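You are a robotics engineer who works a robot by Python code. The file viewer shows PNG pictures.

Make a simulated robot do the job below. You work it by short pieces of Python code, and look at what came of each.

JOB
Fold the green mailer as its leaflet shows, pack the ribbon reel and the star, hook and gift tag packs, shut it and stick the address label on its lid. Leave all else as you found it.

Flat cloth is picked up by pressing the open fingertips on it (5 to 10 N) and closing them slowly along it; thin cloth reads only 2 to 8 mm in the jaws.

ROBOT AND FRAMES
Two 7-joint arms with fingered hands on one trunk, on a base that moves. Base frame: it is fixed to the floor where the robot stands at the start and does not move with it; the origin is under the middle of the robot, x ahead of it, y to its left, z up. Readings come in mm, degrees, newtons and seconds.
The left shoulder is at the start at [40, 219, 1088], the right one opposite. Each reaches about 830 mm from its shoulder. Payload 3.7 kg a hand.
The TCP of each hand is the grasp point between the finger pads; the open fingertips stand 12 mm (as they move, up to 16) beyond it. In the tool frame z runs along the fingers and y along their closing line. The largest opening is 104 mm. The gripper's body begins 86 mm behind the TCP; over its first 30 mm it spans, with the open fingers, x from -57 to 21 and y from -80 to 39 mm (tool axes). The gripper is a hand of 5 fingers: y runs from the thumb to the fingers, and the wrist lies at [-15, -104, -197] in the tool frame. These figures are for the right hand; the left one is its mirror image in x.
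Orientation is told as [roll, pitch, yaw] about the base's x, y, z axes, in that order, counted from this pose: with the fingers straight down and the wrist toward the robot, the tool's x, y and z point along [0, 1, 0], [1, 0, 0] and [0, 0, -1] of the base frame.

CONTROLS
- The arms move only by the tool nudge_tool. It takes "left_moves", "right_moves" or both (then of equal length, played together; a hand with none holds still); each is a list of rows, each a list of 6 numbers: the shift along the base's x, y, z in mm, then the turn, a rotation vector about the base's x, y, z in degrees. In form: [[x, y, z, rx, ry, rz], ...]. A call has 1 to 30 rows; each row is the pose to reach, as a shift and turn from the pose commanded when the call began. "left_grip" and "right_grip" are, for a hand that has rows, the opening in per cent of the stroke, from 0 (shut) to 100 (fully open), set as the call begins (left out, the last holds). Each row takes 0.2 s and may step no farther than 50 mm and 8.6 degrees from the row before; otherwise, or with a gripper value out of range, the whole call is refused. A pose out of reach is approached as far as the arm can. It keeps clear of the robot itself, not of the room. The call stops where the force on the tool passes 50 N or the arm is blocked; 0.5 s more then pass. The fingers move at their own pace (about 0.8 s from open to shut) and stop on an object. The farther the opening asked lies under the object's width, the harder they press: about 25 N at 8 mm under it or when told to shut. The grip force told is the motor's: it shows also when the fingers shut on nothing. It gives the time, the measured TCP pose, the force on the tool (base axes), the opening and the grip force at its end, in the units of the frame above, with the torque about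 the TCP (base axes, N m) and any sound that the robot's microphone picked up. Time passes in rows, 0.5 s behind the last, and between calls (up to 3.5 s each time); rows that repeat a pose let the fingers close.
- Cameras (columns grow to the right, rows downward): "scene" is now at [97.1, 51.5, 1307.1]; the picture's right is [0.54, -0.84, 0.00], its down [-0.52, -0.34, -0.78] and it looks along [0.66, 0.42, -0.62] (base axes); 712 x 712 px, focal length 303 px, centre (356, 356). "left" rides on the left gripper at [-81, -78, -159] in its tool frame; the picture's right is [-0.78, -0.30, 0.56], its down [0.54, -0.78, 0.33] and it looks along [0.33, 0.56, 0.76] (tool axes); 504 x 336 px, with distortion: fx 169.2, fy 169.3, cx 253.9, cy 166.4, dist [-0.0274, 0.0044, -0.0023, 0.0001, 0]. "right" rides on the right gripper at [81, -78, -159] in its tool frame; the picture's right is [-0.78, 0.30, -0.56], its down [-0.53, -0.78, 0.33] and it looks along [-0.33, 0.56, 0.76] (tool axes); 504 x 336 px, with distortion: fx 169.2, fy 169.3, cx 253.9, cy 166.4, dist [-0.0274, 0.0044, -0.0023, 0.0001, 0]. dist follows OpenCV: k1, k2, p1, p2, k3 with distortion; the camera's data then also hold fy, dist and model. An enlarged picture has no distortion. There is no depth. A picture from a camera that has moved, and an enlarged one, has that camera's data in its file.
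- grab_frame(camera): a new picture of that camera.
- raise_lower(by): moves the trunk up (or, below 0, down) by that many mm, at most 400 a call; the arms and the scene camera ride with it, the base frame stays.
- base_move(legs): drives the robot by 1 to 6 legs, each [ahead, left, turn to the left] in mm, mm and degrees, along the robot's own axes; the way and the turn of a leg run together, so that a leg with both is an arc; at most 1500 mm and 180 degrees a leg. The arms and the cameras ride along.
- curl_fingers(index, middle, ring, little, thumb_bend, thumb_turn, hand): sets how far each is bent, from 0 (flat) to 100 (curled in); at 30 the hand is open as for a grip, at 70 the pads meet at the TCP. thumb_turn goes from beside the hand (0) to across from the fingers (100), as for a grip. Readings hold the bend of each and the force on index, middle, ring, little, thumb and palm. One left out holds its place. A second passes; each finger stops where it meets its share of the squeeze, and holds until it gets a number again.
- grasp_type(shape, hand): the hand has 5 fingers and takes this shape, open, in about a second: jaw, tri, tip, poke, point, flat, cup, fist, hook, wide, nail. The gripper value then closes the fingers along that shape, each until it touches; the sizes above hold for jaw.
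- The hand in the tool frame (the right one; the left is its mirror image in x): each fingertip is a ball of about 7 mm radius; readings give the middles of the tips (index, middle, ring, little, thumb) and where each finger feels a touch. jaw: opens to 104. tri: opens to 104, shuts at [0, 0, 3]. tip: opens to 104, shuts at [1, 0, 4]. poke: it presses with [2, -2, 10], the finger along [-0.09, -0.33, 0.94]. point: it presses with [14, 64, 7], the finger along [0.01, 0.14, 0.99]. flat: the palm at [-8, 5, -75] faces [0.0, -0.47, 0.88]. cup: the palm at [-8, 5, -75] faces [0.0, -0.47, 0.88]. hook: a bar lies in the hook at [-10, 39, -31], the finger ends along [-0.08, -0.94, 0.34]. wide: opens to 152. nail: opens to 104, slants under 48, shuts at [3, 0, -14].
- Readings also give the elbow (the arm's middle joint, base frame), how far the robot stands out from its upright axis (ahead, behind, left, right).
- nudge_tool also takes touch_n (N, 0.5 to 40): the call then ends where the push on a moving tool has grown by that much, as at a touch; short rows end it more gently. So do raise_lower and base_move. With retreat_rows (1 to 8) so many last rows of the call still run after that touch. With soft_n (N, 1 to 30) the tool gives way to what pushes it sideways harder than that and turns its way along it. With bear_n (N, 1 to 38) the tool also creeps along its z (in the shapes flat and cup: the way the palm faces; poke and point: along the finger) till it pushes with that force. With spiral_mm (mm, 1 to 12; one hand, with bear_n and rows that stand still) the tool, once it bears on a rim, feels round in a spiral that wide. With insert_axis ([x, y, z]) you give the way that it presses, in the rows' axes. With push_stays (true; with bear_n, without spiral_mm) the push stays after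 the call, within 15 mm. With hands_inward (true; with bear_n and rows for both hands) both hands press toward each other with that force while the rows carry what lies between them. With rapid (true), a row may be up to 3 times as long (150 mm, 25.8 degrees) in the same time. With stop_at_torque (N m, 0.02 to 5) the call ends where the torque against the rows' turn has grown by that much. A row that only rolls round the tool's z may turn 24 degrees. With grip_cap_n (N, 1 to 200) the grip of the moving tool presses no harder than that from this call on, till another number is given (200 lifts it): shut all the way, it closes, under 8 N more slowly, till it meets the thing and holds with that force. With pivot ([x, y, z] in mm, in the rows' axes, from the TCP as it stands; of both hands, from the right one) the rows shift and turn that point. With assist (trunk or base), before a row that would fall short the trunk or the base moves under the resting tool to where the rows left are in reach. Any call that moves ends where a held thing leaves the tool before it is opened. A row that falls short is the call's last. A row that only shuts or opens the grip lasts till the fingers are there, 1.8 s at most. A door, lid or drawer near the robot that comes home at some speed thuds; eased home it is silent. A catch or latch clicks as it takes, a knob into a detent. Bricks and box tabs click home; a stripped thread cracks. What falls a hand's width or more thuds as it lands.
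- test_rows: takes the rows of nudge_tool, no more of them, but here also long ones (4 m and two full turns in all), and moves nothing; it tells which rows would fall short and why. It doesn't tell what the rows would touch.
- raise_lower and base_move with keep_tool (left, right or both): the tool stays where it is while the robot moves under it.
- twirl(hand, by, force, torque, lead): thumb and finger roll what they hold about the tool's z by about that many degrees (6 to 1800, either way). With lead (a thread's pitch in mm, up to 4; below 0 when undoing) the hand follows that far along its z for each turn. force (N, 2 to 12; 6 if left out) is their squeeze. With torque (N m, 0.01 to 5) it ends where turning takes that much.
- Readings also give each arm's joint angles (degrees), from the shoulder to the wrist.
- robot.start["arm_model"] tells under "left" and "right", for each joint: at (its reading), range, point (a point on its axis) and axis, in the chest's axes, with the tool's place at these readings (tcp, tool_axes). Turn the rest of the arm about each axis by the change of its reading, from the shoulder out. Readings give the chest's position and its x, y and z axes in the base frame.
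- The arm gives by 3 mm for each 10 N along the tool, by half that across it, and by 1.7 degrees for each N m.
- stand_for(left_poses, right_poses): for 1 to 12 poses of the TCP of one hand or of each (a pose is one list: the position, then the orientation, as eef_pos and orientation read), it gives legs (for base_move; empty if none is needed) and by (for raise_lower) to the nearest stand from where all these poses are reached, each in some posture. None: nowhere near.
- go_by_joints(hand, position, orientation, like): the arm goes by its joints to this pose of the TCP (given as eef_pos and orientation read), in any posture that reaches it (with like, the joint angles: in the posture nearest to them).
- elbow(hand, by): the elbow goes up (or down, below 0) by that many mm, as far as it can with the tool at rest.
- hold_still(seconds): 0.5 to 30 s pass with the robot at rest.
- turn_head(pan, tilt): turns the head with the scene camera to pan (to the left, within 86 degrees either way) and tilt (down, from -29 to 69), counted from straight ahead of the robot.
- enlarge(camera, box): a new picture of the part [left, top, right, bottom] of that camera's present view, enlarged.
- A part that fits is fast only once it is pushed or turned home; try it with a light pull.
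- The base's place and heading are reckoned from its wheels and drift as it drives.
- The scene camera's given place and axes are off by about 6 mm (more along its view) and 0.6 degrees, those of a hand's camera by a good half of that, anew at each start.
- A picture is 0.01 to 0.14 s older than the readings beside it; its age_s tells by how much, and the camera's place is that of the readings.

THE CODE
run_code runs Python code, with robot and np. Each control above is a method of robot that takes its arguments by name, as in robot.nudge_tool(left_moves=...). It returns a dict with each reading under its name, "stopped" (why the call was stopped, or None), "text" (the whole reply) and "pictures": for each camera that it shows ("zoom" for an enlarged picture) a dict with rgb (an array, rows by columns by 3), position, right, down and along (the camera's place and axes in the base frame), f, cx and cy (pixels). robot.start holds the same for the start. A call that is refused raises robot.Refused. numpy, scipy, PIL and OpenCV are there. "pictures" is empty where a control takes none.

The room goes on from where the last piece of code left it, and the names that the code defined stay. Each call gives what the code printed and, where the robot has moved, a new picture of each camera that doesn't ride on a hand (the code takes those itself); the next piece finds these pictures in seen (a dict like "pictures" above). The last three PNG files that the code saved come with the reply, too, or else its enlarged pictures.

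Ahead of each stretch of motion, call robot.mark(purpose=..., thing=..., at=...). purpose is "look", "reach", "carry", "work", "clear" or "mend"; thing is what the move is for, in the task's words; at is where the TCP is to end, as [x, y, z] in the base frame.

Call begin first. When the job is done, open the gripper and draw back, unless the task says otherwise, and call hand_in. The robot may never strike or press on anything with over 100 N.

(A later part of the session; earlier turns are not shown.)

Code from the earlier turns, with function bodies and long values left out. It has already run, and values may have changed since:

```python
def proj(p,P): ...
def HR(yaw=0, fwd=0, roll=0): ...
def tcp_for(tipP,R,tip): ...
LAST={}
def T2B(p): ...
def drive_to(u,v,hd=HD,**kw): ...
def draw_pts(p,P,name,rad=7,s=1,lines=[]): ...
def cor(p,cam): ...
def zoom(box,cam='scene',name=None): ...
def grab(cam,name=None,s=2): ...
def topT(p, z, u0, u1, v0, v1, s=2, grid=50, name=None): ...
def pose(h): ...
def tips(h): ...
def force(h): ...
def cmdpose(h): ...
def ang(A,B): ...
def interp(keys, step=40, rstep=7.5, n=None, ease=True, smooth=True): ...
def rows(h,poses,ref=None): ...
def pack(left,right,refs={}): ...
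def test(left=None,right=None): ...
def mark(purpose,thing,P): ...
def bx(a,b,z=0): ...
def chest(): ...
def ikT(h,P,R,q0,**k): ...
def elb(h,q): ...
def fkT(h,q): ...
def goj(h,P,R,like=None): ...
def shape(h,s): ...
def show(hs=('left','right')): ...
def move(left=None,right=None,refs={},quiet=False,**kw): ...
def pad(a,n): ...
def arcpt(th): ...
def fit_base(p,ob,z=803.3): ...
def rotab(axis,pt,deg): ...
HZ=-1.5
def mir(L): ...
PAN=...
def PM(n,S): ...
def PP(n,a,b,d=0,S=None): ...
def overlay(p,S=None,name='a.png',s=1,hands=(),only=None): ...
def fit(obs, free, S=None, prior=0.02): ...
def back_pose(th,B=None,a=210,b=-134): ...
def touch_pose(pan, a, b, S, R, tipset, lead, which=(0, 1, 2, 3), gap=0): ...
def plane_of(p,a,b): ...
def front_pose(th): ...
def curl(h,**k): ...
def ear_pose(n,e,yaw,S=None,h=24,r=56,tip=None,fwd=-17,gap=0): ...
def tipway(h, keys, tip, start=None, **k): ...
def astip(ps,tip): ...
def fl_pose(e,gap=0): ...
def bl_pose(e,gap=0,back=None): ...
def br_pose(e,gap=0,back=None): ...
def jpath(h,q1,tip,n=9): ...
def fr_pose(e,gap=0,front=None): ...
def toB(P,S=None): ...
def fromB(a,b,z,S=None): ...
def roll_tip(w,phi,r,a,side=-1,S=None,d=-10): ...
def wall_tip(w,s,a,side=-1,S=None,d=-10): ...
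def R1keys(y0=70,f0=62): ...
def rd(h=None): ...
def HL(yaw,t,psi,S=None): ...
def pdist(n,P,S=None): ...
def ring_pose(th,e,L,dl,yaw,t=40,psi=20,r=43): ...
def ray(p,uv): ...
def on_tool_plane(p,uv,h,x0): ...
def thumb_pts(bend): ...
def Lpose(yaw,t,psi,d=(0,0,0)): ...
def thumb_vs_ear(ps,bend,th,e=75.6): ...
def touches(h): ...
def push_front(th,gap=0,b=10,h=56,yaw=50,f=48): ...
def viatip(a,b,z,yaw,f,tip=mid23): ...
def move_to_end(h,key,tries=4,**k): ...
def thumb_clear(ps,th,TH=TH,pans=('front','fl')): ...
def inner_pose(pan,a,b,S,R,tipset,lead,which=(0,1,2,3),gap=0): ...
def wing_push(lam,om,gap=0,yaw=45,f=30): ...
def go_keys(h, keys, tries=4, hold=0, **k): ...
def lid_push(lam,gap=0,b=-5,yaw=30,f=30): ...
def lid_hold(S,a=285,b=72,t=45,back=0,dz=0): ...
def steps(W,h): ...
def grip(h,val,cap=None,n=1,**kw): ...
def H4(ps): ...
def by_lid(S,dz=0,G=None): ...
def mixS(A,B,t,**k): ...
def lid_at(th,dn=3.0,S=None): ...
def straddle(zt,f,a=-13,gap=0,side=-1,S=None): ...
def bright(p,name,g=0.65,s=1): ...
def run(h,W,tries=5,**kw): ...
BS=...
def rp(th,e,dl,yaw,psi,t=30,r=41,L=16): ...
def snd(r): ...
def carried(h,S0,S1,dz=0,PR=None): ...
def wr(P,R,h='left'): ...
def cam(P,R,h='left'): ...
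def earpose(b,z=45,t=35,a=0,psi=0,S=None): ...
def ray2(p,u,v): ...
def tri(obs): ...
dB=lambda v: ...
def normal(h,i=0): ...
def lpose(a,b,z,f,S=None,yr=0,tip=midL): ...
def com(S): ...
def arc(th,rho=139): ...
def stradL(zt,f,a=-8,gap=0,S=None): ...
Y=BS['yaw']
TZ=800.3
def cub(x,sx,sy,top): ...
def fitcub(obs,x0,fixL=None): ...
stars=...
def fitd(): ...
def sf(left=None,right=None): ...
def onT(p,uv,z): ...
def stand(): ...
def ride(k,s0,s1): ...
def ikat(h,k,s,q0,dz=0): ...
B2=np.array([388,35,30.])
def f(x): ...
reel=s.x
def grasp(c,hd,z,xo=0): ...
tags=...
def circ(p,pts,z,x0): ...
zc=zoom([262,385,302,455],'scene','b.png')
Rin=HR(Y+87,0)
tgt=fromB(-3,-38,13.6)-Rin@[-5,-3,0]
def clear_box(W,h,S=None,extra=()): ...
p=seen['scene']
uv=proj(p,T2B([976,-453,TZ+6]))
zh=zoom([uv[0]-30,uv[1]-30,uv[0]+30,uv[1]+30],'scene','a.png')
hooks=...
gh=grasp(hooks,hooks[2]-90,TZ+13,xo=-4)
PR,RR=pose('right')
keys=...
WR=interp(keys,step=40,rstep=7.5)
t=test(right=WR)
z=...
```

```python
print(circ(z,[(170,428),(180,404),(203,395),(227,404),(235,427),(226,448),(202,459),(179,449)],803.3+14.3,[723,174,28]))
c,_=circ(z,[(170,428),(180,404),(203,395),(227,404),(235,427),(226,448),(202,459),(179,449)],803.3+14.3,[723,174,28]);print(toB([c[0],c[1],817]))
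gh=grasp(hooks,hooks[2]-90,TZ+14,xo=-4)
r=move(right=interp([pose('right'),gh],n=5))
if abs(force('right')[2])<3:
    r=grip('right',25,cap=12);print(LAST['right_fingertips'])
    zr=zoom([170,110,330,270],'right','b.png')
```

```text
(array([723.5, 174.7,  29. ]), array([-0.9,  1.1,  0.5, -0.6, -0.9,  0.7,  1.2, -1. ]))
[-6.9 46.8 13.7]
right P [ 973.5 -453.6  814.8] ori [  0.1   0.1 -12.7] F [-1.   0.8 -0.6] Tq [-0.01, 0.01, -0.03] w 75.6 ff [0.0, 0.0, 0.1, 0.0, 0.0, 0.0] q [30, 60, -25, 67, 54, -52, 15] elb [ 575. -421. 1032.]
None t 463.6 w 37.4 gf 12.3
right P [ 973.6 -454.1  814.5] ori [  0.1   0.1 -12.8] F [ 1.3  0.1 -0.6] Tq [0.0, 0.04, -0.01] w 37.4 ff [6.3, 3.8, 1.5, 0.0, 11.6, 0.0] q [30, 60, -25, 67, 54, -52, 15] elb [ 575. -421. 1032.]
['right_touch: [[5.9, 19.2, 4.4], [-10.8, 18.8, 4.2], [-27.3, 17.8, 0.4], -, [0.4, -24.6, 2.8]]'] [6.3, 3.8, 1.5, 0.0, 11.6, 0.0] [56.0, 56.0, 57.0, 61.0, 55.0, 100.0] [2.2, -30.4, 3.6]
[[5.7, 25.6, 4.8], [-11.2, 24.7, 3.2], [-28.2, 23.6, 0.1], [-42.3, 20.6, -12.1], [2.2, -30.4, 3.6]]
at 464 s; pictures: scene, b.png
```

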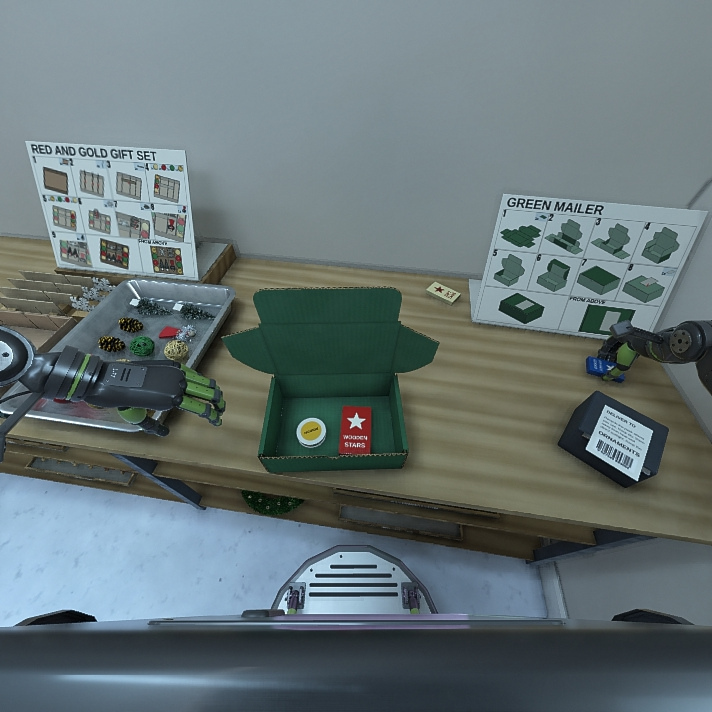

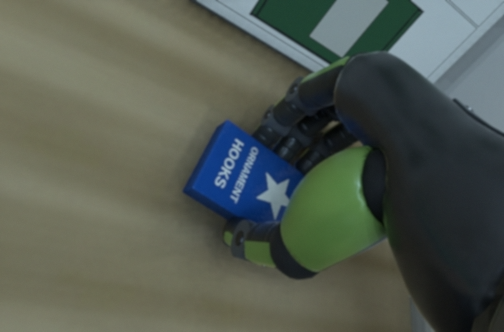

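```python
PR,RR=pose('right');Rin=HR(Y+85,0);tgt=fromB(-6.5,46,14.5+14.2+0.6)-Rin@[-4,-2.5,0]
keys=[(PR,RR),(PR+[-3,3,40],RR),(np.array([940,-415,902.]),HR(-2,0)),(np.array([828,-270,914.]),HR(40,0)),(fromB(-26,-215,110),HR(Y+68,0)),(fromB(-22,-60,110),HR(Y+82,0)),(tgt+dB([-3,-3,0])+[0,0,66],Rin)]
WR=interp(keys,step=42,rstep=7.5);W2=interp([WR[-1],(tgt+[0,0,35],Rin),(tgt,Rin)],step=16)
print(len(WR),len(W2),clear_box(WR+W2,'right'));t=test(right=(WR+W2)[:30])
if 'every row' in t['text']:
    mark('carry','hook pack',tgt)
    WW=WR+W2
    r=move(right=WW[:30])
    if len(WW)>30: r=move(right=WW[30:])
    touches('right')
    z=zoom([220,300,540,500],'scene','a.png')
    zr=zoom([170,110,330,270],'right','b.png')
```

```text
25 6 [(6, 'il', (-10, 58, -45)), (7, 'il', (-10, 58, -45)), (18, 'wr', (-55, 40, -60))]
TEST: every row is in reach
right fingertips at the last pose, as now bent (base frame): [[462.0, 578.0, 834.0], [474.0, 589.0, 834.0], [488.0, 600.0, 838.0], [501.0, 607.0, 850.0], [501.0, 540.0, 835.0]]
right P [721.6 177.  837.3] ori [ 0.   0.  94.7] F [ 1.2  0.6 -0.3] Tq [-0.01, -0.0, 0.0] w 37.7 ff [6.5, 3.8, 2.0, 0.0, 12.1, 0.1] q [44, 14, -61, 104, 58, -74, -16] elb [ 672. -200.  952.]
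right P [717.4 175.8 832.3] ori [ 0.   0.  95.4] F [ 0.2 -0.3 -0.6] Tq [-0.01, -0.0, 0.02] w 37.7 ff [6.5, 3.8, 1.9, 0.0, 12.2, 0.0] q [43, 15, -62, 104, 58, -74, -17] elb [ 669. -203.  947.]
['right_touch: [[6.3, 20.0, 3.7], [-10.6, 20.7, 3.8], [-28.2, 18.9, -0.1], -, [-0.4, -25.2, 3.0]]'] [6.5, 3.8, 1.9, 0.0, 12.2, 0.0] [56.0, 57.0, 57.0, 62.0, 55.0, 100.0] [0.0, -30.4, 2.9]
at 471 s; pictures: scene, a.png, b.png
```

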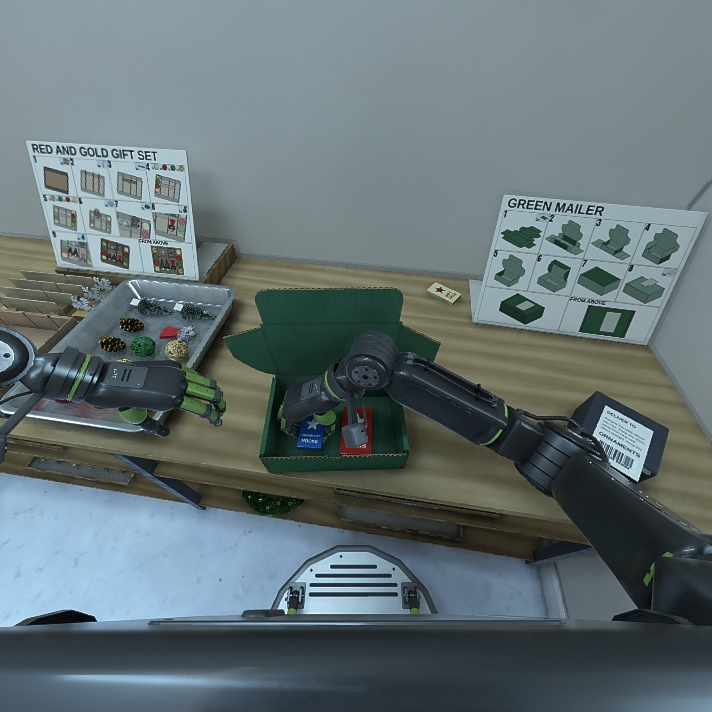

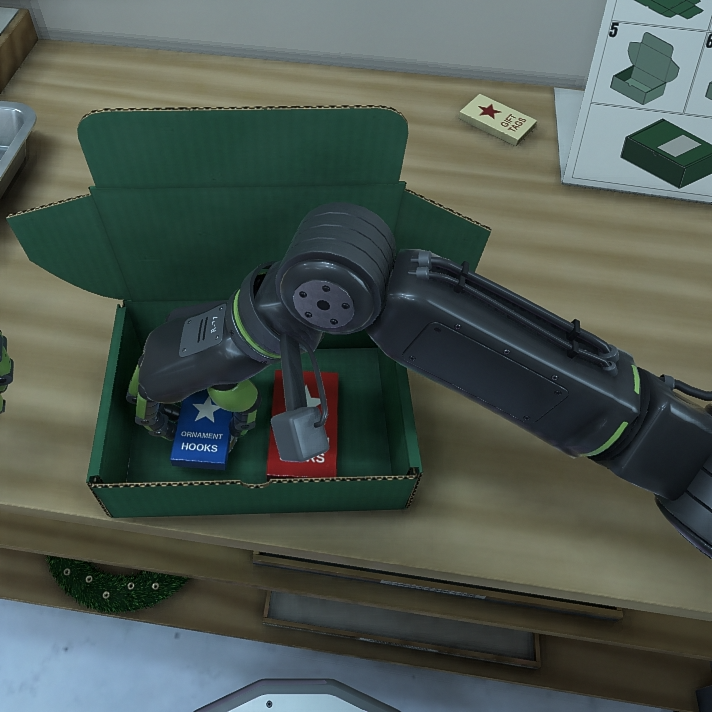

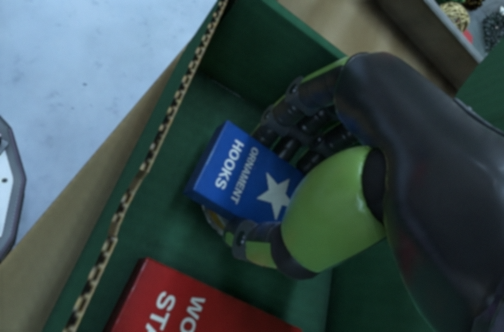

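```python
PR,RR=pose('right')
mark('clear','hook pack',PR+[0,0,80])
r=move(right=[(PR,RR)],right_grip=56);touches('right')
PR,RR=pose('right')
keys=[(PR,RR),(PR+[0,-2,40],RR),(fromB(-16,20,102),HR(Y+84,0)),(fromB(-28,-110,110),HR(Y+78,0)),(fromB(-26,-225,110),HR(Y+64,0)),(np.array([865,-200,910.]),HR(32,0)),(np.array([1000,-135,893.]),HR(-14,0))]
WR=interp(keys,step=42,rstep=7.5)
print(len(WR),clear_box(WR,'right'));t=test(right=WR)
if 'every row' in t['text']:
    mark('reach','gift tag pack',np.array([1199,-96,813.]))
    r=move(right=WR,right_grip=76)
    z=zoom([220,300,540,500],'scene','a.png')
    if not r['stopped']:
        r=drive_to(B2[0],B2[1],B2[2]+35.6,keep_tool='right');snd(r);print(r['stopped'],stand());show()
        p=grab('scene','s0.png',1)
        pr=grab('right','b.png',2);draw_pts(pr,[],'b.png',s=2,lines=[[T2B(cub(tags,a,b,1)) for a,b in ((1,1),(1,-1),(-1,-1),(-1,1),(1,1))],[T2B([1093,-166,803]),T2B([1237,-173,1066])]])
```

```text
right P [717.7 175.7 832.6] ori [ 0.   0.  95.4] F [ 0.4 -0.2  0. ] Tq [0.01, 0.0, -0.03] w 58.6 ff [0.0, 0.0, 0.0, 0.0, 0.0, 0.0] q [43, 15, -62, 104, 58, -74, -17] elb [ 669. -203.  947.]
[] [0.0, 0.0, 0.0, 0.0, 0.0, 0.0] [48.0, 48.0, 48.0, 48.0, 47.0, 100.0] [0.5, -38.2, 3.0]
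25 [(6, 'il', (-10, 58, -45)), (18, 'il', (-10, 58, -45)), (22, 'wr', (-58, 20, -90))]
TEST: every row is in reach
right fingertips at the last pose, as now bent (base frame): [[923.0, 492.0, 890.0], [929.0, 476.0, 890.0], [936.0, 460.0, 894.0], [943.0, 447.0, 906.0], [856.0, 459.0, 891.0]]
right P [1001.1 -133.4  893.1] ori [  0.    0.  -14.1] F [ 0.3  0.6 -1.1] Tq [-0.01, -0.01, 0.0] w 80.7 ff [0.0, 0.0, 0.0, 0.0, 0.0, 0.0] q [48, 33, -38, 90, 23, -89, 50] elb [ 678. -297.  996.]
[]
None [384.2  42.   30.1]
left P [538.8 424.3 924.9] ori [  0.1  -8.2 -47.9] F [-0.3  0.5 -0.1] Tq [-0.01, -0.01, 0.03] w 71.0 ff [0.1, 0.0, 0.1, 0.1, 0.1, 0.1] q [-7, 79, 1, 123, 113, -61, -54] elb [ 168.  525. 1103.]
right P [ 998.3 -137.9  894. ] ori [ -0.2   0.1 -14.4] F [ 0.6 -0.4  0. ] Tq [-0.0, -0.02, 0.03] w 80.7 ff [0.1, 0.0, 0.0, 0.0, 0.1, 0.0] q [14, 68, -14, 113, 36, -86, 69] elb [ 718. -358. 1052.]
at 481 s; pictures: scene, a.png, s0.png, b.png
```

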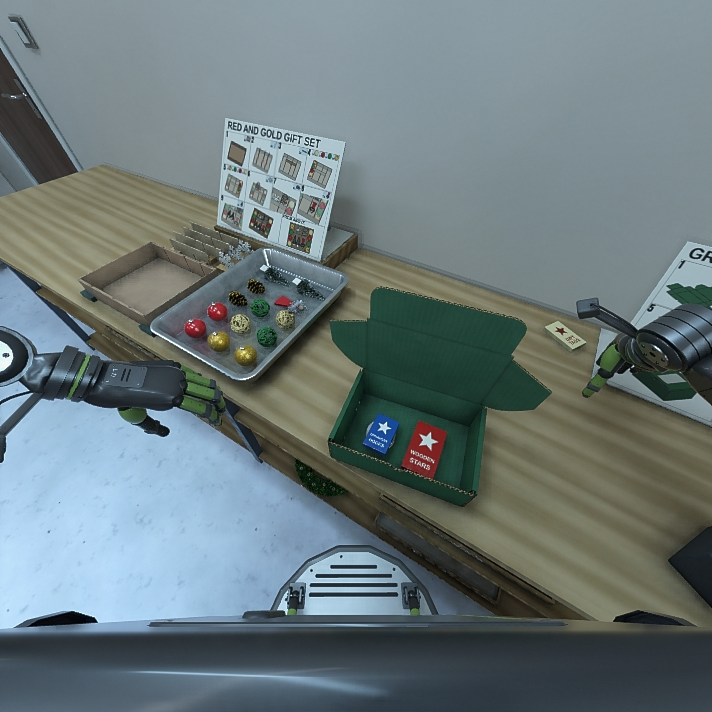

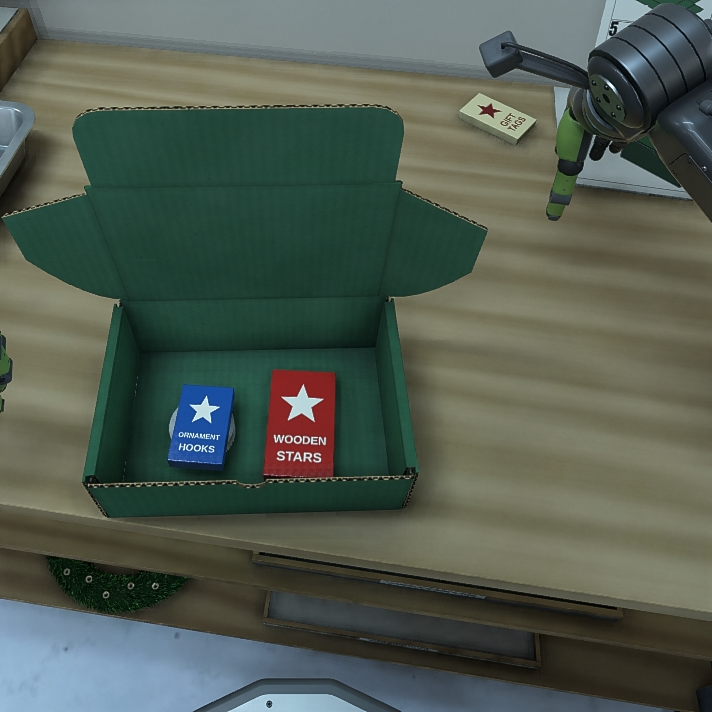

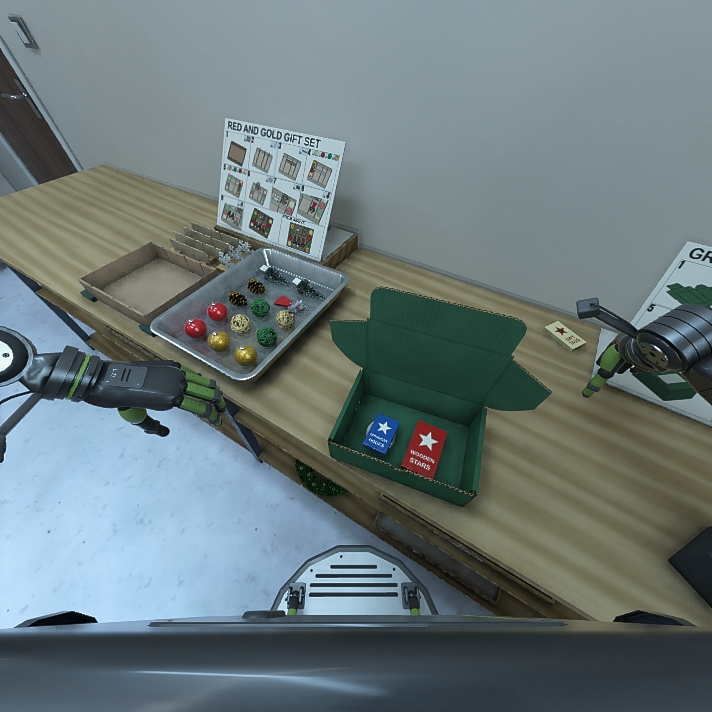

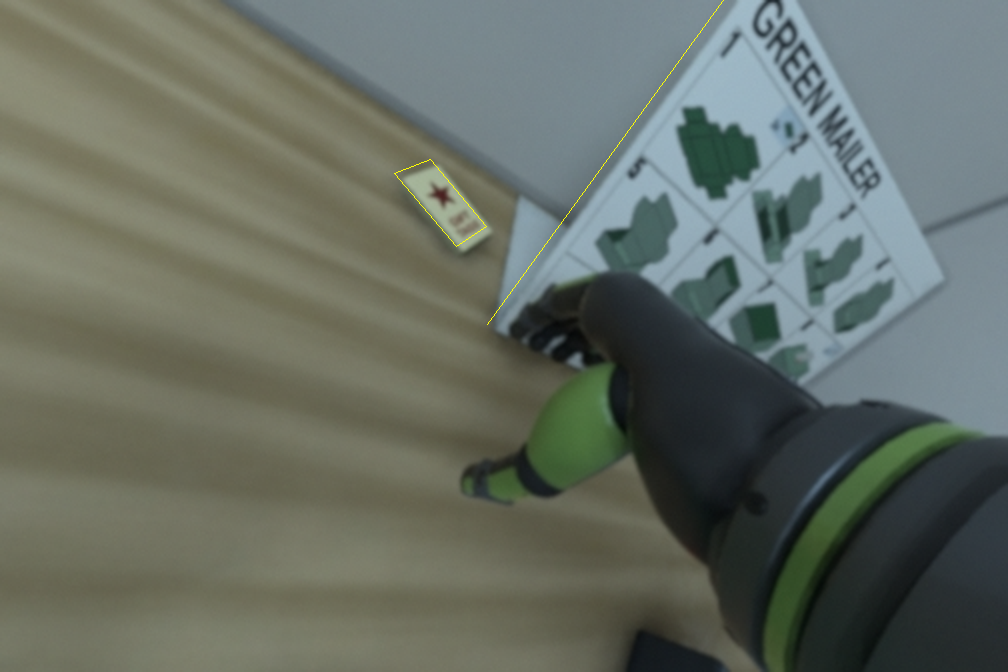

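```python
uv=proj(p,T2B([1199,-100,TZ+6]));zt=zoom([uv[0]-30,uv[1]-30,uv[0]+30,uv[1]+30],'scene','a.png')
print([np.round(proj(zt,T2B(cub(tags,a,b,t)))).tolist() for t in (1,0) for a,b in ((1,1),(1,-1),(-1,-1),(-1,1))])
zt2=zoom([185,65,275,140],'right','b.png')
print([np.round(proj(zt2,T2B(cub(tags,a,b,t)))).tolist() for t in (1,0) for a,b in ((1,1),(1,-1),(-1,-1),(-1,1))])
```

```text
[[107.0, 255.0], [264.0, 183.0], [602.0, 433.0], [442.0, 516.0], [83.0, 291.0], [239.0, 218.0], [572.0, 468.0], [413.0, 551.0]]
[[109.0, 96.0], [189.0, 67.0], [311.0, 214.0], [246.0, 257.0], [101.0, 114.0], [180.0, 84.0], [299.0, 227.0], [235.0, 270.0]]
at 481 s; pictures: a.png, b.png
```

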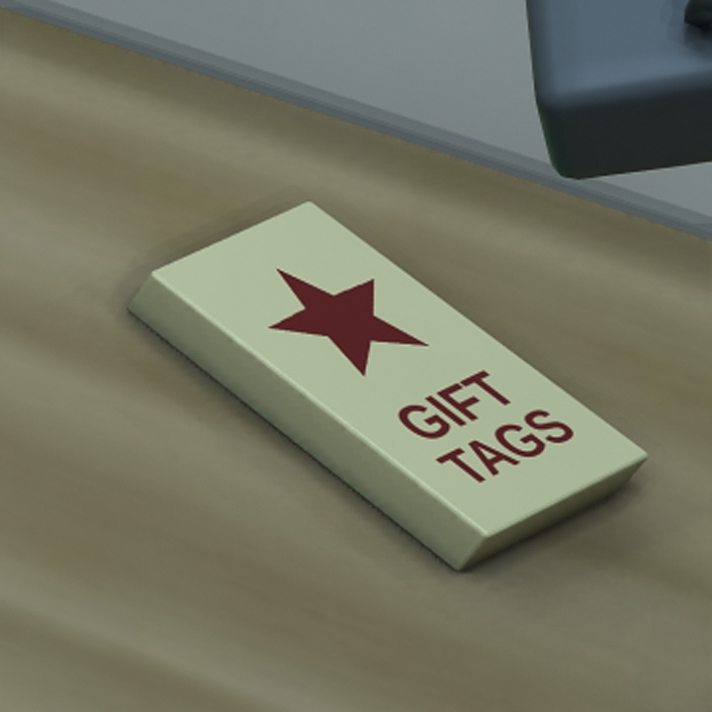

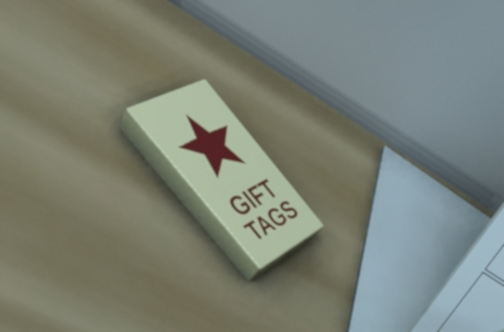

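```python
o1=[(zt,1,1,1,(152,273)),(zt,1,-1,1,(310,201)),(zt,-1,-1,1,(649,455)),(zt,-1,1,1,(487,537)),(zt,1,1,0,(127,309)),(zt,-1,1,0,(458,573))]
o2=[(zt2,1,1,1,(127,108)),(zt2,1,-1,1,(205,79)),(zt2,-1,-1,1,(324,226)),(zt2,-1,1,1,(260,269)),(zt2,1,1,0,(119,127)),(zt2,-1,1,0,(250,282))]
t1=fitcub(o1,tags);t2=fitcub(o2,tags);tags=(t1+t2)/2
gt=grasp(tags,tags[2]-90,TZ+12.3,xo=-2)
PR,RR=pose('right');Rg=gt[1]
keys=[(PR,RR),(gt[0]+[-100,38,68],HR(-28,0)),(gt[0]+[-14,26,44],Rg),(gt[0]+[0,0,24],Rg)]
WR=interp(keys,step=30);WR+=[WR[-1]]
t=test(right=WR+[gt])
if 'every row' in t['text']:
    mark('reach','gift tag pack',gt[0])
    r=move(right=WR,right_grip=80)
    zr=zoom([170,110,330,270],'right','b.png');draw_pts(zr,[],'b.png',s=1,lines=[[T2B(cub(tags,a,b,1)) for a,b in ((1,1),(1,-1),(-1,-1),(-1,1),(1,1))]])
    print(gt[0],LAST['right_fingertips'])
```

```text
[1197.3 -105.1   57.    84.4   49.4   11.1] res [-0.3  0.1 -0.1  0.4  0.4  0.4  0.7 -0.1 -0.1  0.2 -0.7 -0.8  0. ]
[1196.7 -103.9   56.9   84.6   49.1   11.3] res [ 0.   0.5 -0.   0.3  0.3  0.2  0.8 -0.3 -0.3 -0.5 -0.8 -0.2  0. ]
TEST: every row is in reach
right fingertips at the last pose, as now bent (base frame): [[1082.0, 623.0, 808.0], [1082.0, 606.0, 807.0], [1083.0, 589.0, 811.0], [1084.0, 575.0, 825.0], [987.0, 613.0, 808.0]]
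right P [1198.6 -103.8  836.9] ori [  0.1   0.  -33.2] F [ 0.  -0.5  0.1] Tq [0.01, -0.03, -0.01] w 84.2 ff [0.1, 0.0, 0.0, 0.0, 0.1, 0.1] q [60, 33, -31, 37, 12, -70, 59] elb [ 821. -148. 1042.]
[1198.1 -102.8  812.6] [[6.1, 48.9, 3.2], [-11.0, 49.3, 4.6], [-28.2, 49.0, -0.4], [-43.0, 49.5, -15.0], [0.3, -50.4, 2.2]]
at 484 s; pictures: scene, b.png
```

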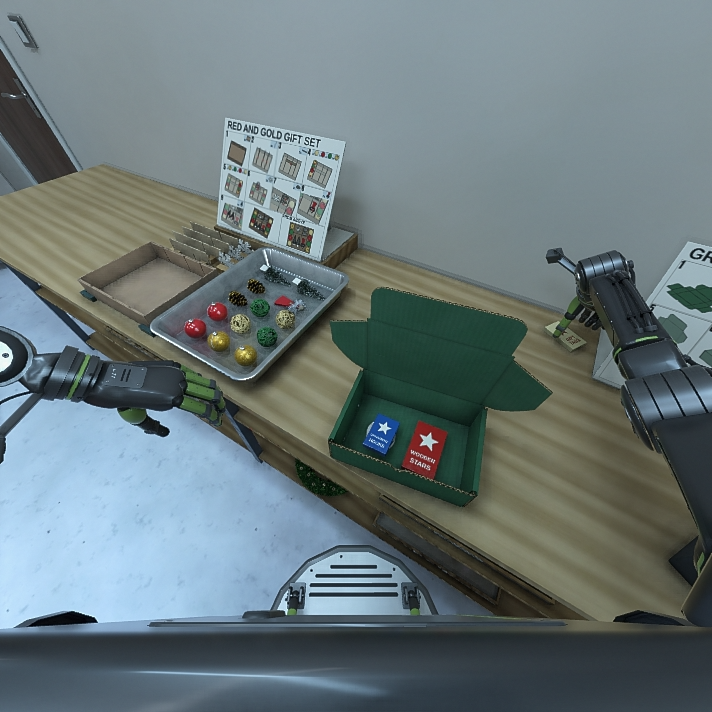

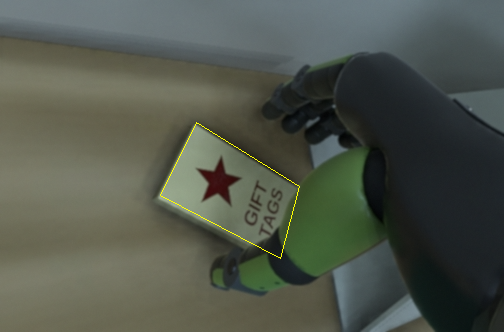

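```python
gt=grasp(tags,tags[2]-90,TZ+11.8,xo=-2)
r=move(right=[(gt[0]+[0,0,d],gt[1]) for d in (19,14,9,4,0)],touch_n=4);touches('right')
if pose('right')[0][2]<TZ+14:
    r=grip('right',30,cap=12);print(LAST['right_fingertips'])
    if 38<LAST['right_gripper_width']<52:
        mark('carry','gift tag pack',fromB(-3,-38,27))
        PR,RR=pose('right');zt0=PR[2]-TZ
        r=move(right=interp([(PR,RR),(PR+[-2,6,24],RR)],n=3,ease=False));touches('right')
zr=zoom([170,110,330,270],'right','b.png')
```

```text
right P [1198.9 -101.7  811.5] ori [  0.    0.  -32.8] F [ 0.3 -1.2  1. ] Tq [-0.04, -0.02, 0.02] w 84.3 ff [0.1, 0.3, 0.0, 0.0, 0.0, 0.0] q [59, 31, -32, 33, 11, -66, 60] elb [ 819. -140. 1036.]
['right_touch: [-, [-6.9, 50.0, 11.5], -, -, -]'] [0.1, 0.3, 0.0, 0.0, 0.0, 0.0] [38.0, 38.0, 38.0, 38.0, 38.0, 99.0] [0.3, -50.4, 2.2]
None t 487.4 w 43.5 gf 12.1
right P [1198.9 -102.   811.1] ori [  0.    0.  -32.8] F [-0.3 -0.1  1. ] Tq [0.01, -0.03, -0.01] w 43.5 ff [6.5, 4.1, 1.8, 0.1, 11.1, 0.0] q [59, 31, -32, 33, 11, -66, 60] elb [ 824. -141. 1036.]
['right_touch: [[7.1, 22.9, 4.6], [-9.2, 22.8, 4.7], [-28.5, 21.7, -0.5], -, [0.4, -27.3, 3.4]]'] [6.5, 4.1, 1.8, 0.1, 11.1, 0.0] [54.0, 55.0, 55.0, 60.0, 55.0, 100.0] [1.1, -31.5, 2.7]
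[[5.6, 27.0, 3.5], [-10.9, 27.0, 4.7], [-27.4, 26.8, -0.4], [-42.6, 22.9, -12.3], [1.1, -31.5, 2.7]]
right P [1197.6  -96.1  834.5] ori [  0.    0.  -32.8] F [-0.1  0.2 -0.4] Tq [0.01, 0.03, 0.05] w 43.3 ff [5.8, 3.6, 2.3, 0.1, 11.6, 0.0] q [59, 32, -31, 38, 12, -71, 59] elb [ 822. -148. 1042.]
['right_touch: [[6.2, 22.6, 3.8], [-10.9, 21.5, 4.1], [-26.7, 21.0, 0.0], -, [-0.4, -26.2, 3.2]]'] [5.8, 3.6, 2.3, 0.1, 11.6, 0.0] [55.0, 55.0, 55.0, 60.0, 55.0, 100.0] [0.2, -32.1, 3.3]
at 488 s; pictures: scene, b.png
```

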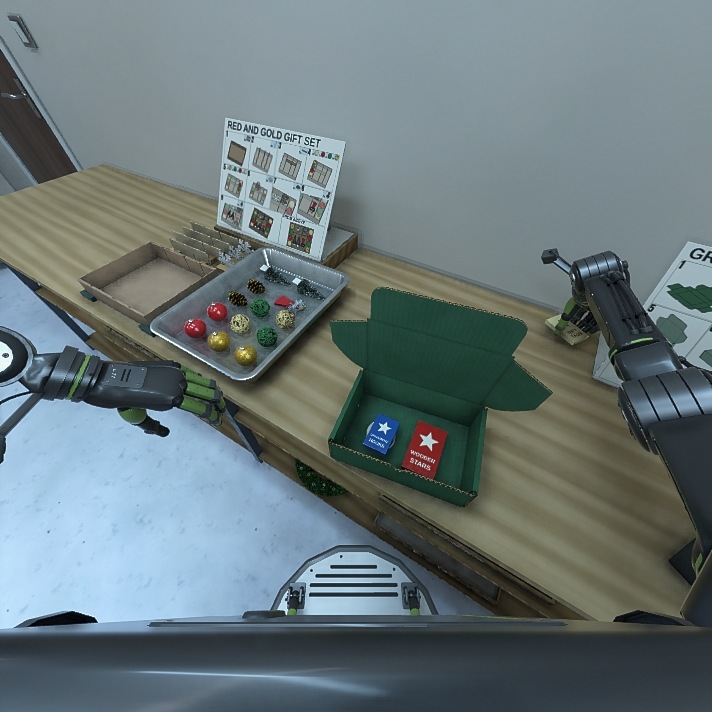

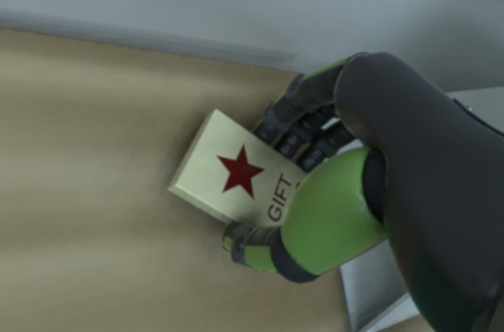

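```python
PR,RR=pose('right')
keys=[(PR,RR),(PR+[-18,22,22],RR),(PR+[-95,30,58],HR(-26,0)),(np.array([1035,-100,912.]),HR(-8,0))]
r=move(right=interp(keys,step=36))
C=np.array([272,50,10.])
if not r['stopped']:
    r=drive_to(C[0],C[1],C[2]+35.6);snd(r);print(r['stopped'],stand());show();touches('right')
p=grab('scene','s0.png',1)
z=zoom([215,235,465,485],'scene','a.png');overlay(z,BS,'b.png')
```

```text
right P [1035.2  -98.7  909.9] ori [ 0.  -0.2 -8.3] F [0.2 0.5 0.7] Tq [0.01, 0.02, -0.01] w 43.0 ff [5.9, 3.7, 1.6, 0.0, 11.2, 0.0] q [28, 60, -20, 105, 34, -88, 58] elb [ 746. -314. 1030.]
[]
None [275.5  49.3   9.5]
left P [553.4 356.7 925. ] ori [  0.2  -8.1 -68.5] F [-0.3 -0.2  0. ] Tq [-0.01, 0.01, 0.03] w 71.0 ff [0.0, 0.1, 0.0, 0.0, 0.1, 0.0] q [-7, 79, 1, 123, 112, -61, -54] elb [ 241.  578. 1105.]
right P [ 834.4 -307.7  909.9] ori [ -0.1   0.  -28.8] F [ 0.5 -0.3 -0.6] Tq [0.01, 0.01, -0.04] w 40.7 ff [6.3, 3.4, 1.5, 0.2, 11.2, 0.0] q [28, 60, -20, 105, 34, -88, 58] elb [ 489. -414. 1029.]
['right_touch: [[6.4, 22.7, 4.8], [-11.9, 21.8, 3.4], [-27.8, 21.7, -0.1], -, [-0.1, -26.9, 3.3]]'] [6.3, 3.4, 1.5, 0.2, 11.2, 0.0] [54.0, 55.0, 55.0, 60.0, 53.0, 100.0] [0.2, -32.1, 3.3]
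at 493 s; pictures: scene, s0.png, a.png, b.png
```

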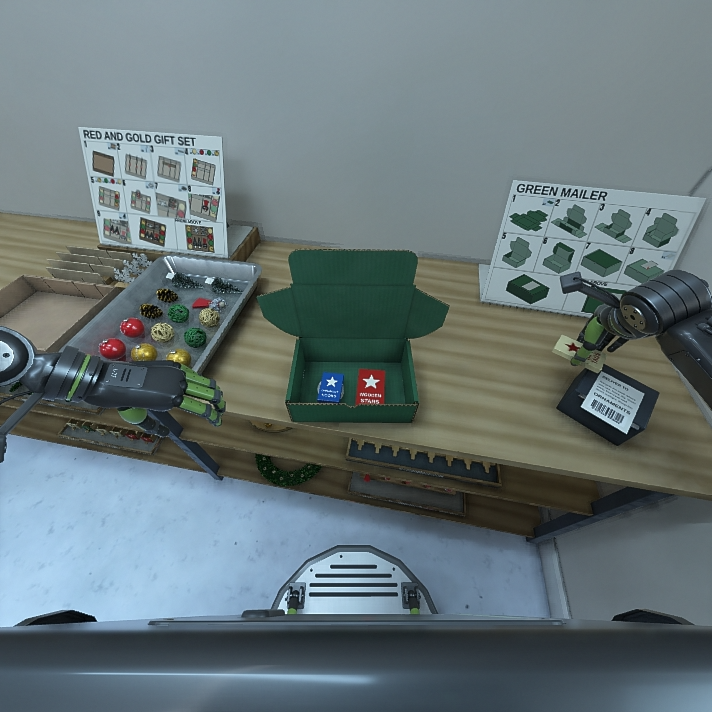

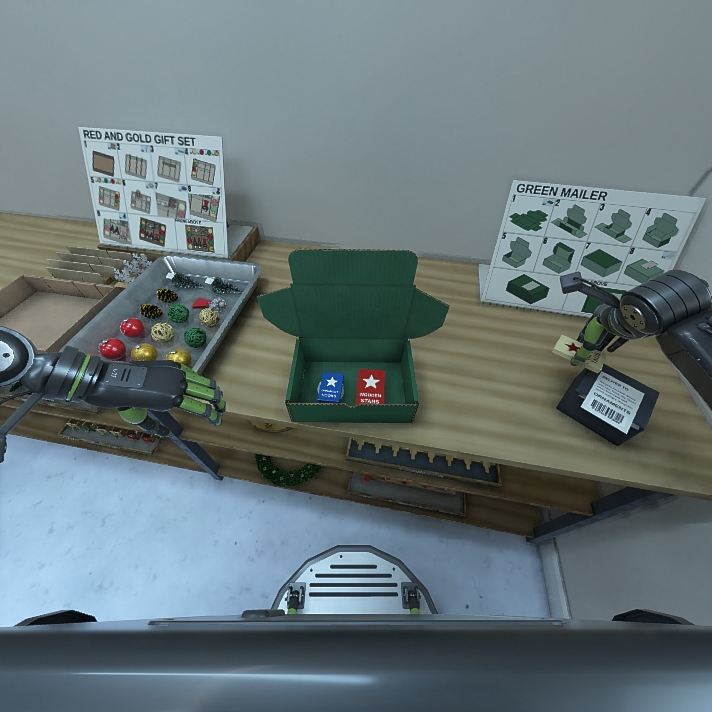

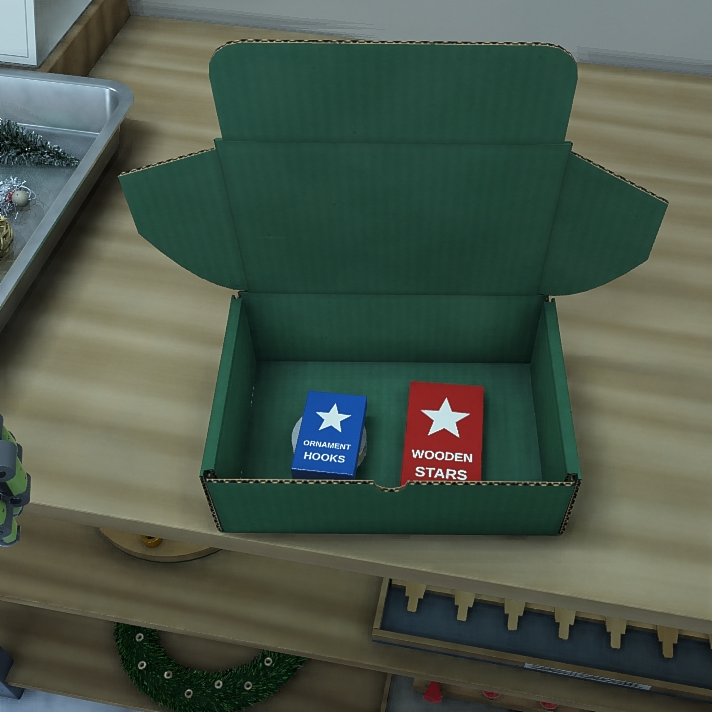

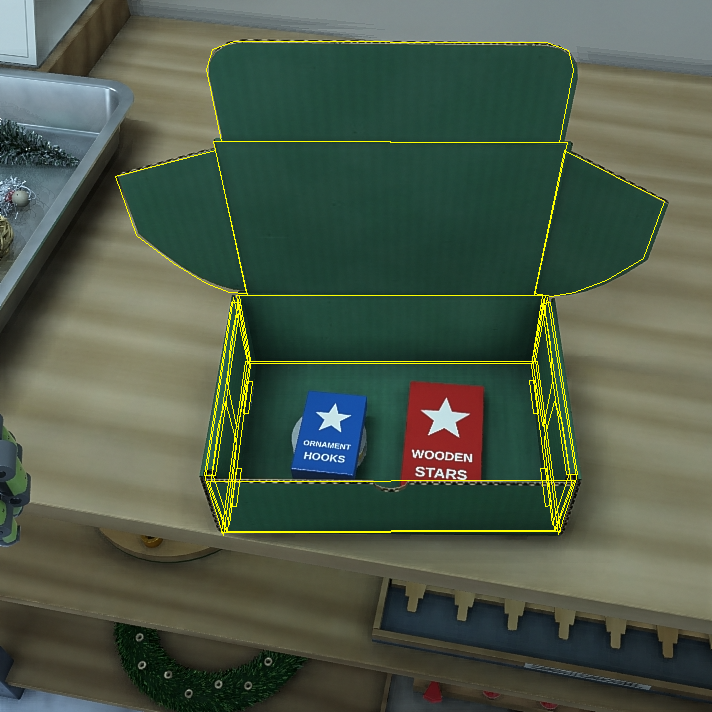

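```python
import time, inspect
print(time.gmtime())
print(BS)
for h in ('left','right'):
    print(h, pose(h))
p=grab('scene','s0')
z=zoom([215,235,465,485],'scene','z0')
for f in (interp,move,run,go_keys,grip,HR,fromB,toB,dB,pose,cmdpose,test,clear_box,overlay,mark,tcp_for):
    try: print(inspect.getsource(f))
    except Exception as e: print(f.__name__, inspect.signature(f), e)
```

```text
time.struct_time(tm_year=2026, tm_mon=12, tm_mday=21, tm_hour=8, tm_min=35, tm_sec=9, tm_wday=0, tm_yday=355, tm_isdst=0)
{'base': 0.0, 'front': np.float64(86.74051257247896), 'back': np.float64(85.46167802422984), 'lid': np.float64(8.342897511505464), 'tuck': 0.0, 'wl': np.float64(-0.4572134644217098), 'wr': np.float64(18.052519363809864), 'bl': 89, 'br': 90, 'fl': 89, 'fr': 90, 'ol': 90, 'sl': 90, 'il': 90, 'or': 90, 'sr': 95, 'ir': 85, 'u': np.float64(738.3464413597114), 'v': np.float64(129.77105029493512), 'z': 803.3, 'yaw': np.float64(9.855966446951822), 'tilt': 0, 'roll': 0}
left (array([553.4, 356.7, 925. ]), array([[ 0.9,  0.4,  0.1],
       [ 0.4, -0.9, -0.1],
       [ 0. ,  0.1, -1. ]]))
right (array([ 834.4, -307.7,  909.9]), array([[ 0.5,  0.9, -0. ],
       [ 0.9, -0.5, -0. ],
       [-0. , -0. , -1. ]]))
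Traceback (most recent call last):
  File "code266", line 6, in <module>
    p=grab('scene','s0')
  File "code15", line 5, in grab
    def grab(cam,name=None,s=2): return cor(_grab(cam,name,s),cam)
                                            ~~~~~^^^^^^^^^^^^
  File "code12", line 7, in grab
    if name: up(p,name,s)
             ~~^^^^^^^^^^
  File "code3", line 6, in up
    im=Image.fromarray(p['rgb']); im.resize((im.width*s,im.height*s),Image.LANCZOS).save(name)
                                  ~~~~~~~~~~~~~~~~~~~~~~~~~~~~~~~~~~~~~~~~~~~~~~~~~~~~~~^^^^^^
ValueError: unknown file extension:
at 493 s; pictures: none, as the robot has not moved
```

```python
p=grab('scene','s0.png')
z=zoom([215,235,465,485],'scene','z0.png')
```

```text
at 493 s; pictures: s0.png, z0.png
```

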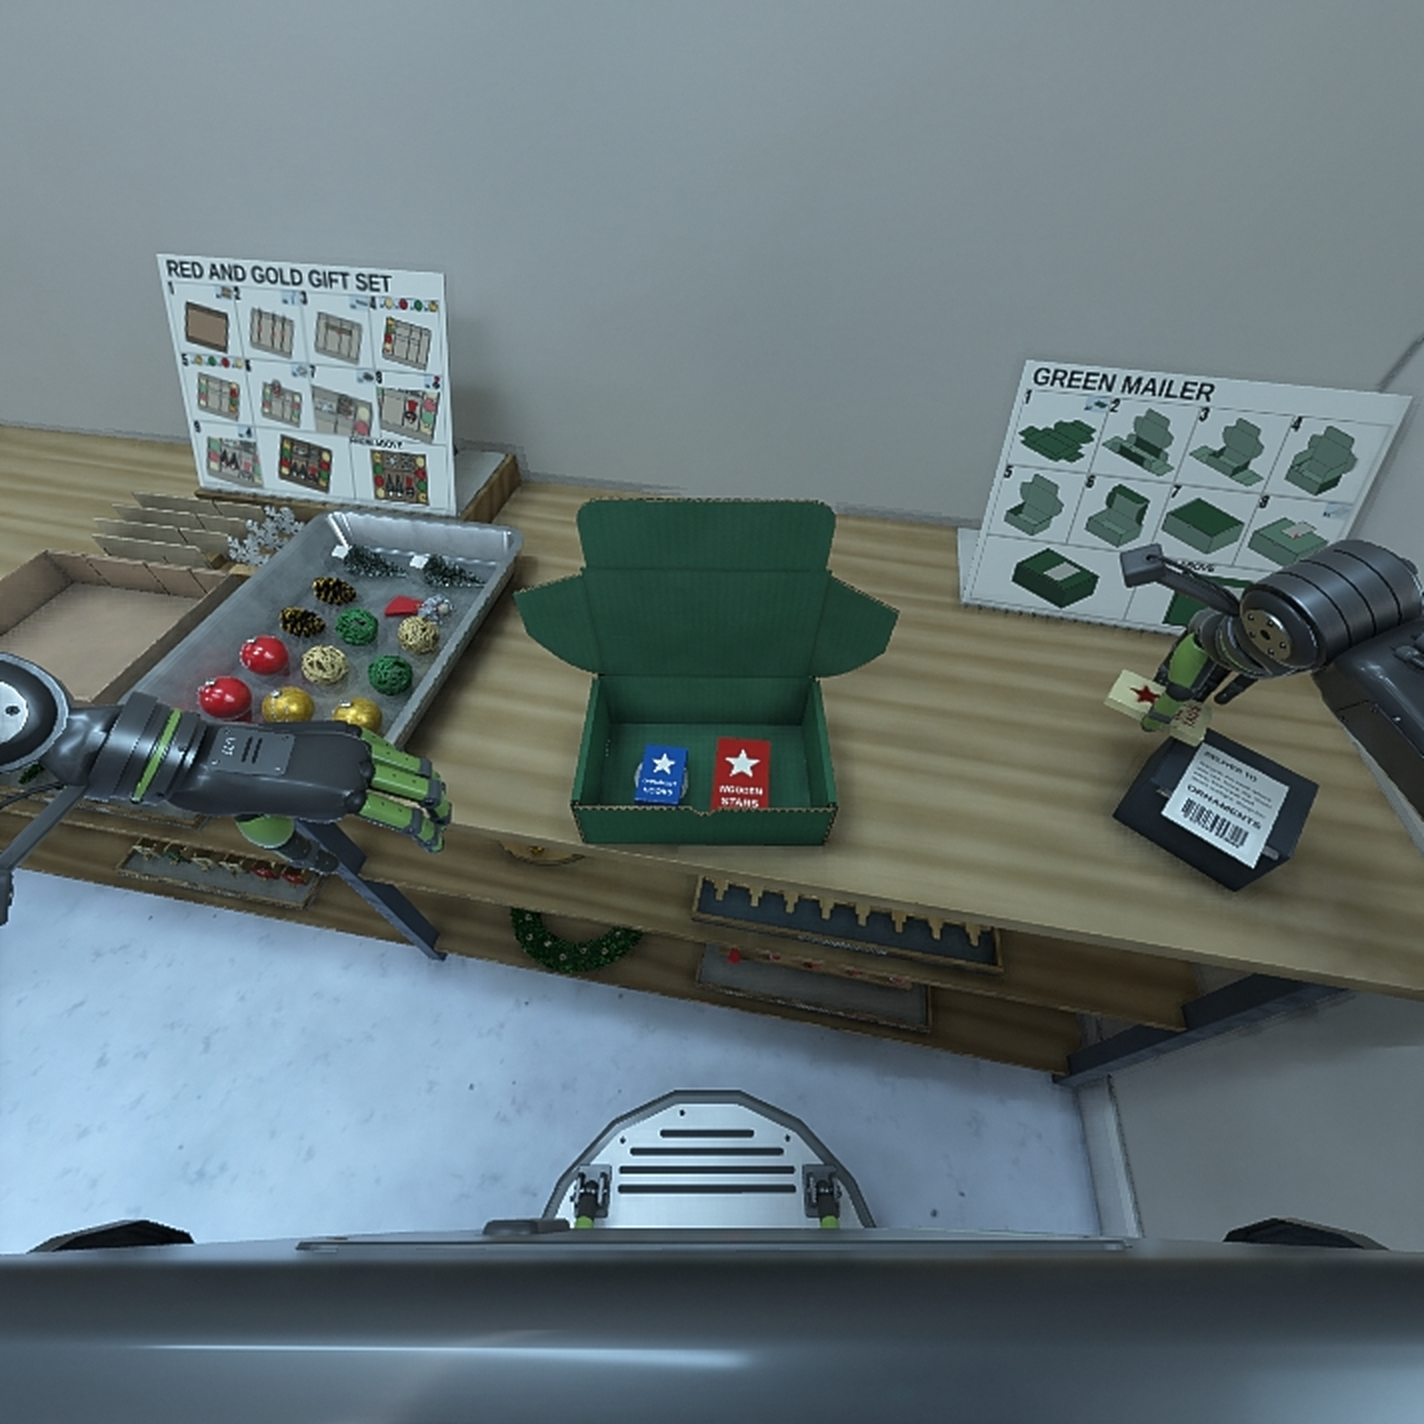

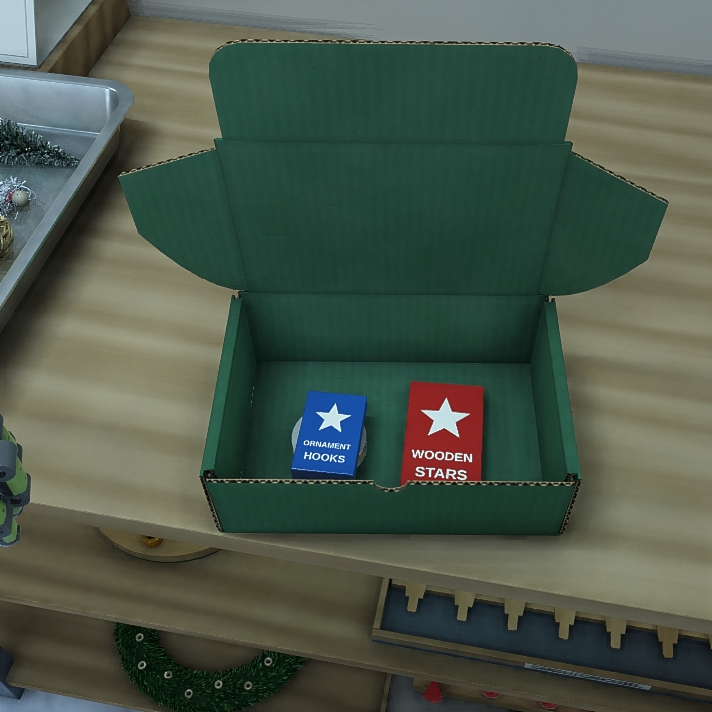

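```python
zl=zoom([480,180,705,335],'scene','leaf.png')
zl2=zoom([530,232,630,290],'scene','leaf2.png')
print(PAN['wl'],PAN['wr'],PAN['tuck'],PAN['lid'],PAN['back'],HZ)
print(stars,hooks,tags,reel)
print(LAST['right_joint_angles'] if 'right_joint_angles' in LAST else list(LAST.keys()))
print(Y)
```

```text
('lid', (1, 0, 0), (0, 109.5), [(156, 109.5), (158, 122), (168, 138), (190, 158), (220, 177.5), (275, 177.5), (298, 109.5)]) ('lid', (-1, 0, 0), (0, -109.5), [(156, -109.5), (158, -122), (168, -138), (190, -158), (220, -177.5), (275, -177.5), (298, -109.5)]) ('lid', (0, -1, 0), (305, 0), [(305, -104.5), (305, 104.5), (358, 104.5), (371, 99), (376, 86), (376, -86), (371, -99), (358, -104.5)]) ('back', (0, -1, 0), (154, 0), [(154, -109.5), (154, 109.5), (305, 109.5), (305, -109.5)]) ('base', (0, -1, 0), (77.5, 0), [(77.5, -117.5), (77.5, 117.5), (154, 117.5), (154, -117.5)]) -1.5
[ 834.9 -170.6   27.5   99.6   57.3   12.9] [ 972.7 -458.    77.2   69.4   44.1   13.5] [1197.  -104.5   56.9   84.5   49.3   11.2] [1148.5  344.9   28.5   13.9]
['stopped', 'text', 't', 'left_eef_pos', 'left_orientation', 'left_ft_force', 'left_ft_torque', 'left_gripper_width', 'left_gripper_force', 'left_shape', 'left_bend', 'left_finger forces', 'left_fingertips', 'left_joint angles', 'left_elbow', 'right_eef_pos', 'right_orientation', 'right_ft_force', 'right_ft_torque', 'right_gripper_width', 'right_gripper_force', 'right_shape', 'right_bend', 'right_finger forces', 'right_fingertips', 'right_joint angles', 'right_elbow', 'trunk travel left (down, up)', 'robot x, y, heading', 'stands out', 'chest position', 'chest axes', 'head pan, tilt', 'arm_model', "left joints allow a turn about the tool's z of", 'left_touch', 'stopped in row 8 (left hand)', 'left_still pressing with', "right joints allow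 a turn about the tool's z of", 'right_touch', 'left_mean force', 'right_mean force', 'right_still pressing with', 'stopped in row 5 (left hand)', 'right hand out of reach, approached as far as the arm can', 'stopped in row 3 (left hand)', 'stopped in row 13 (left hand)', 'stopped in row 12 (right hand)', 'stopped in row 2 (right hand)', 'stopped in row 3 (right hand)', 'stopped in row 4 (right hand)', 'stopped in row 6 (left hand)', 'heard']
9.855966446951822
at 493 s; pictures: leaf.png, leaf2.png
```

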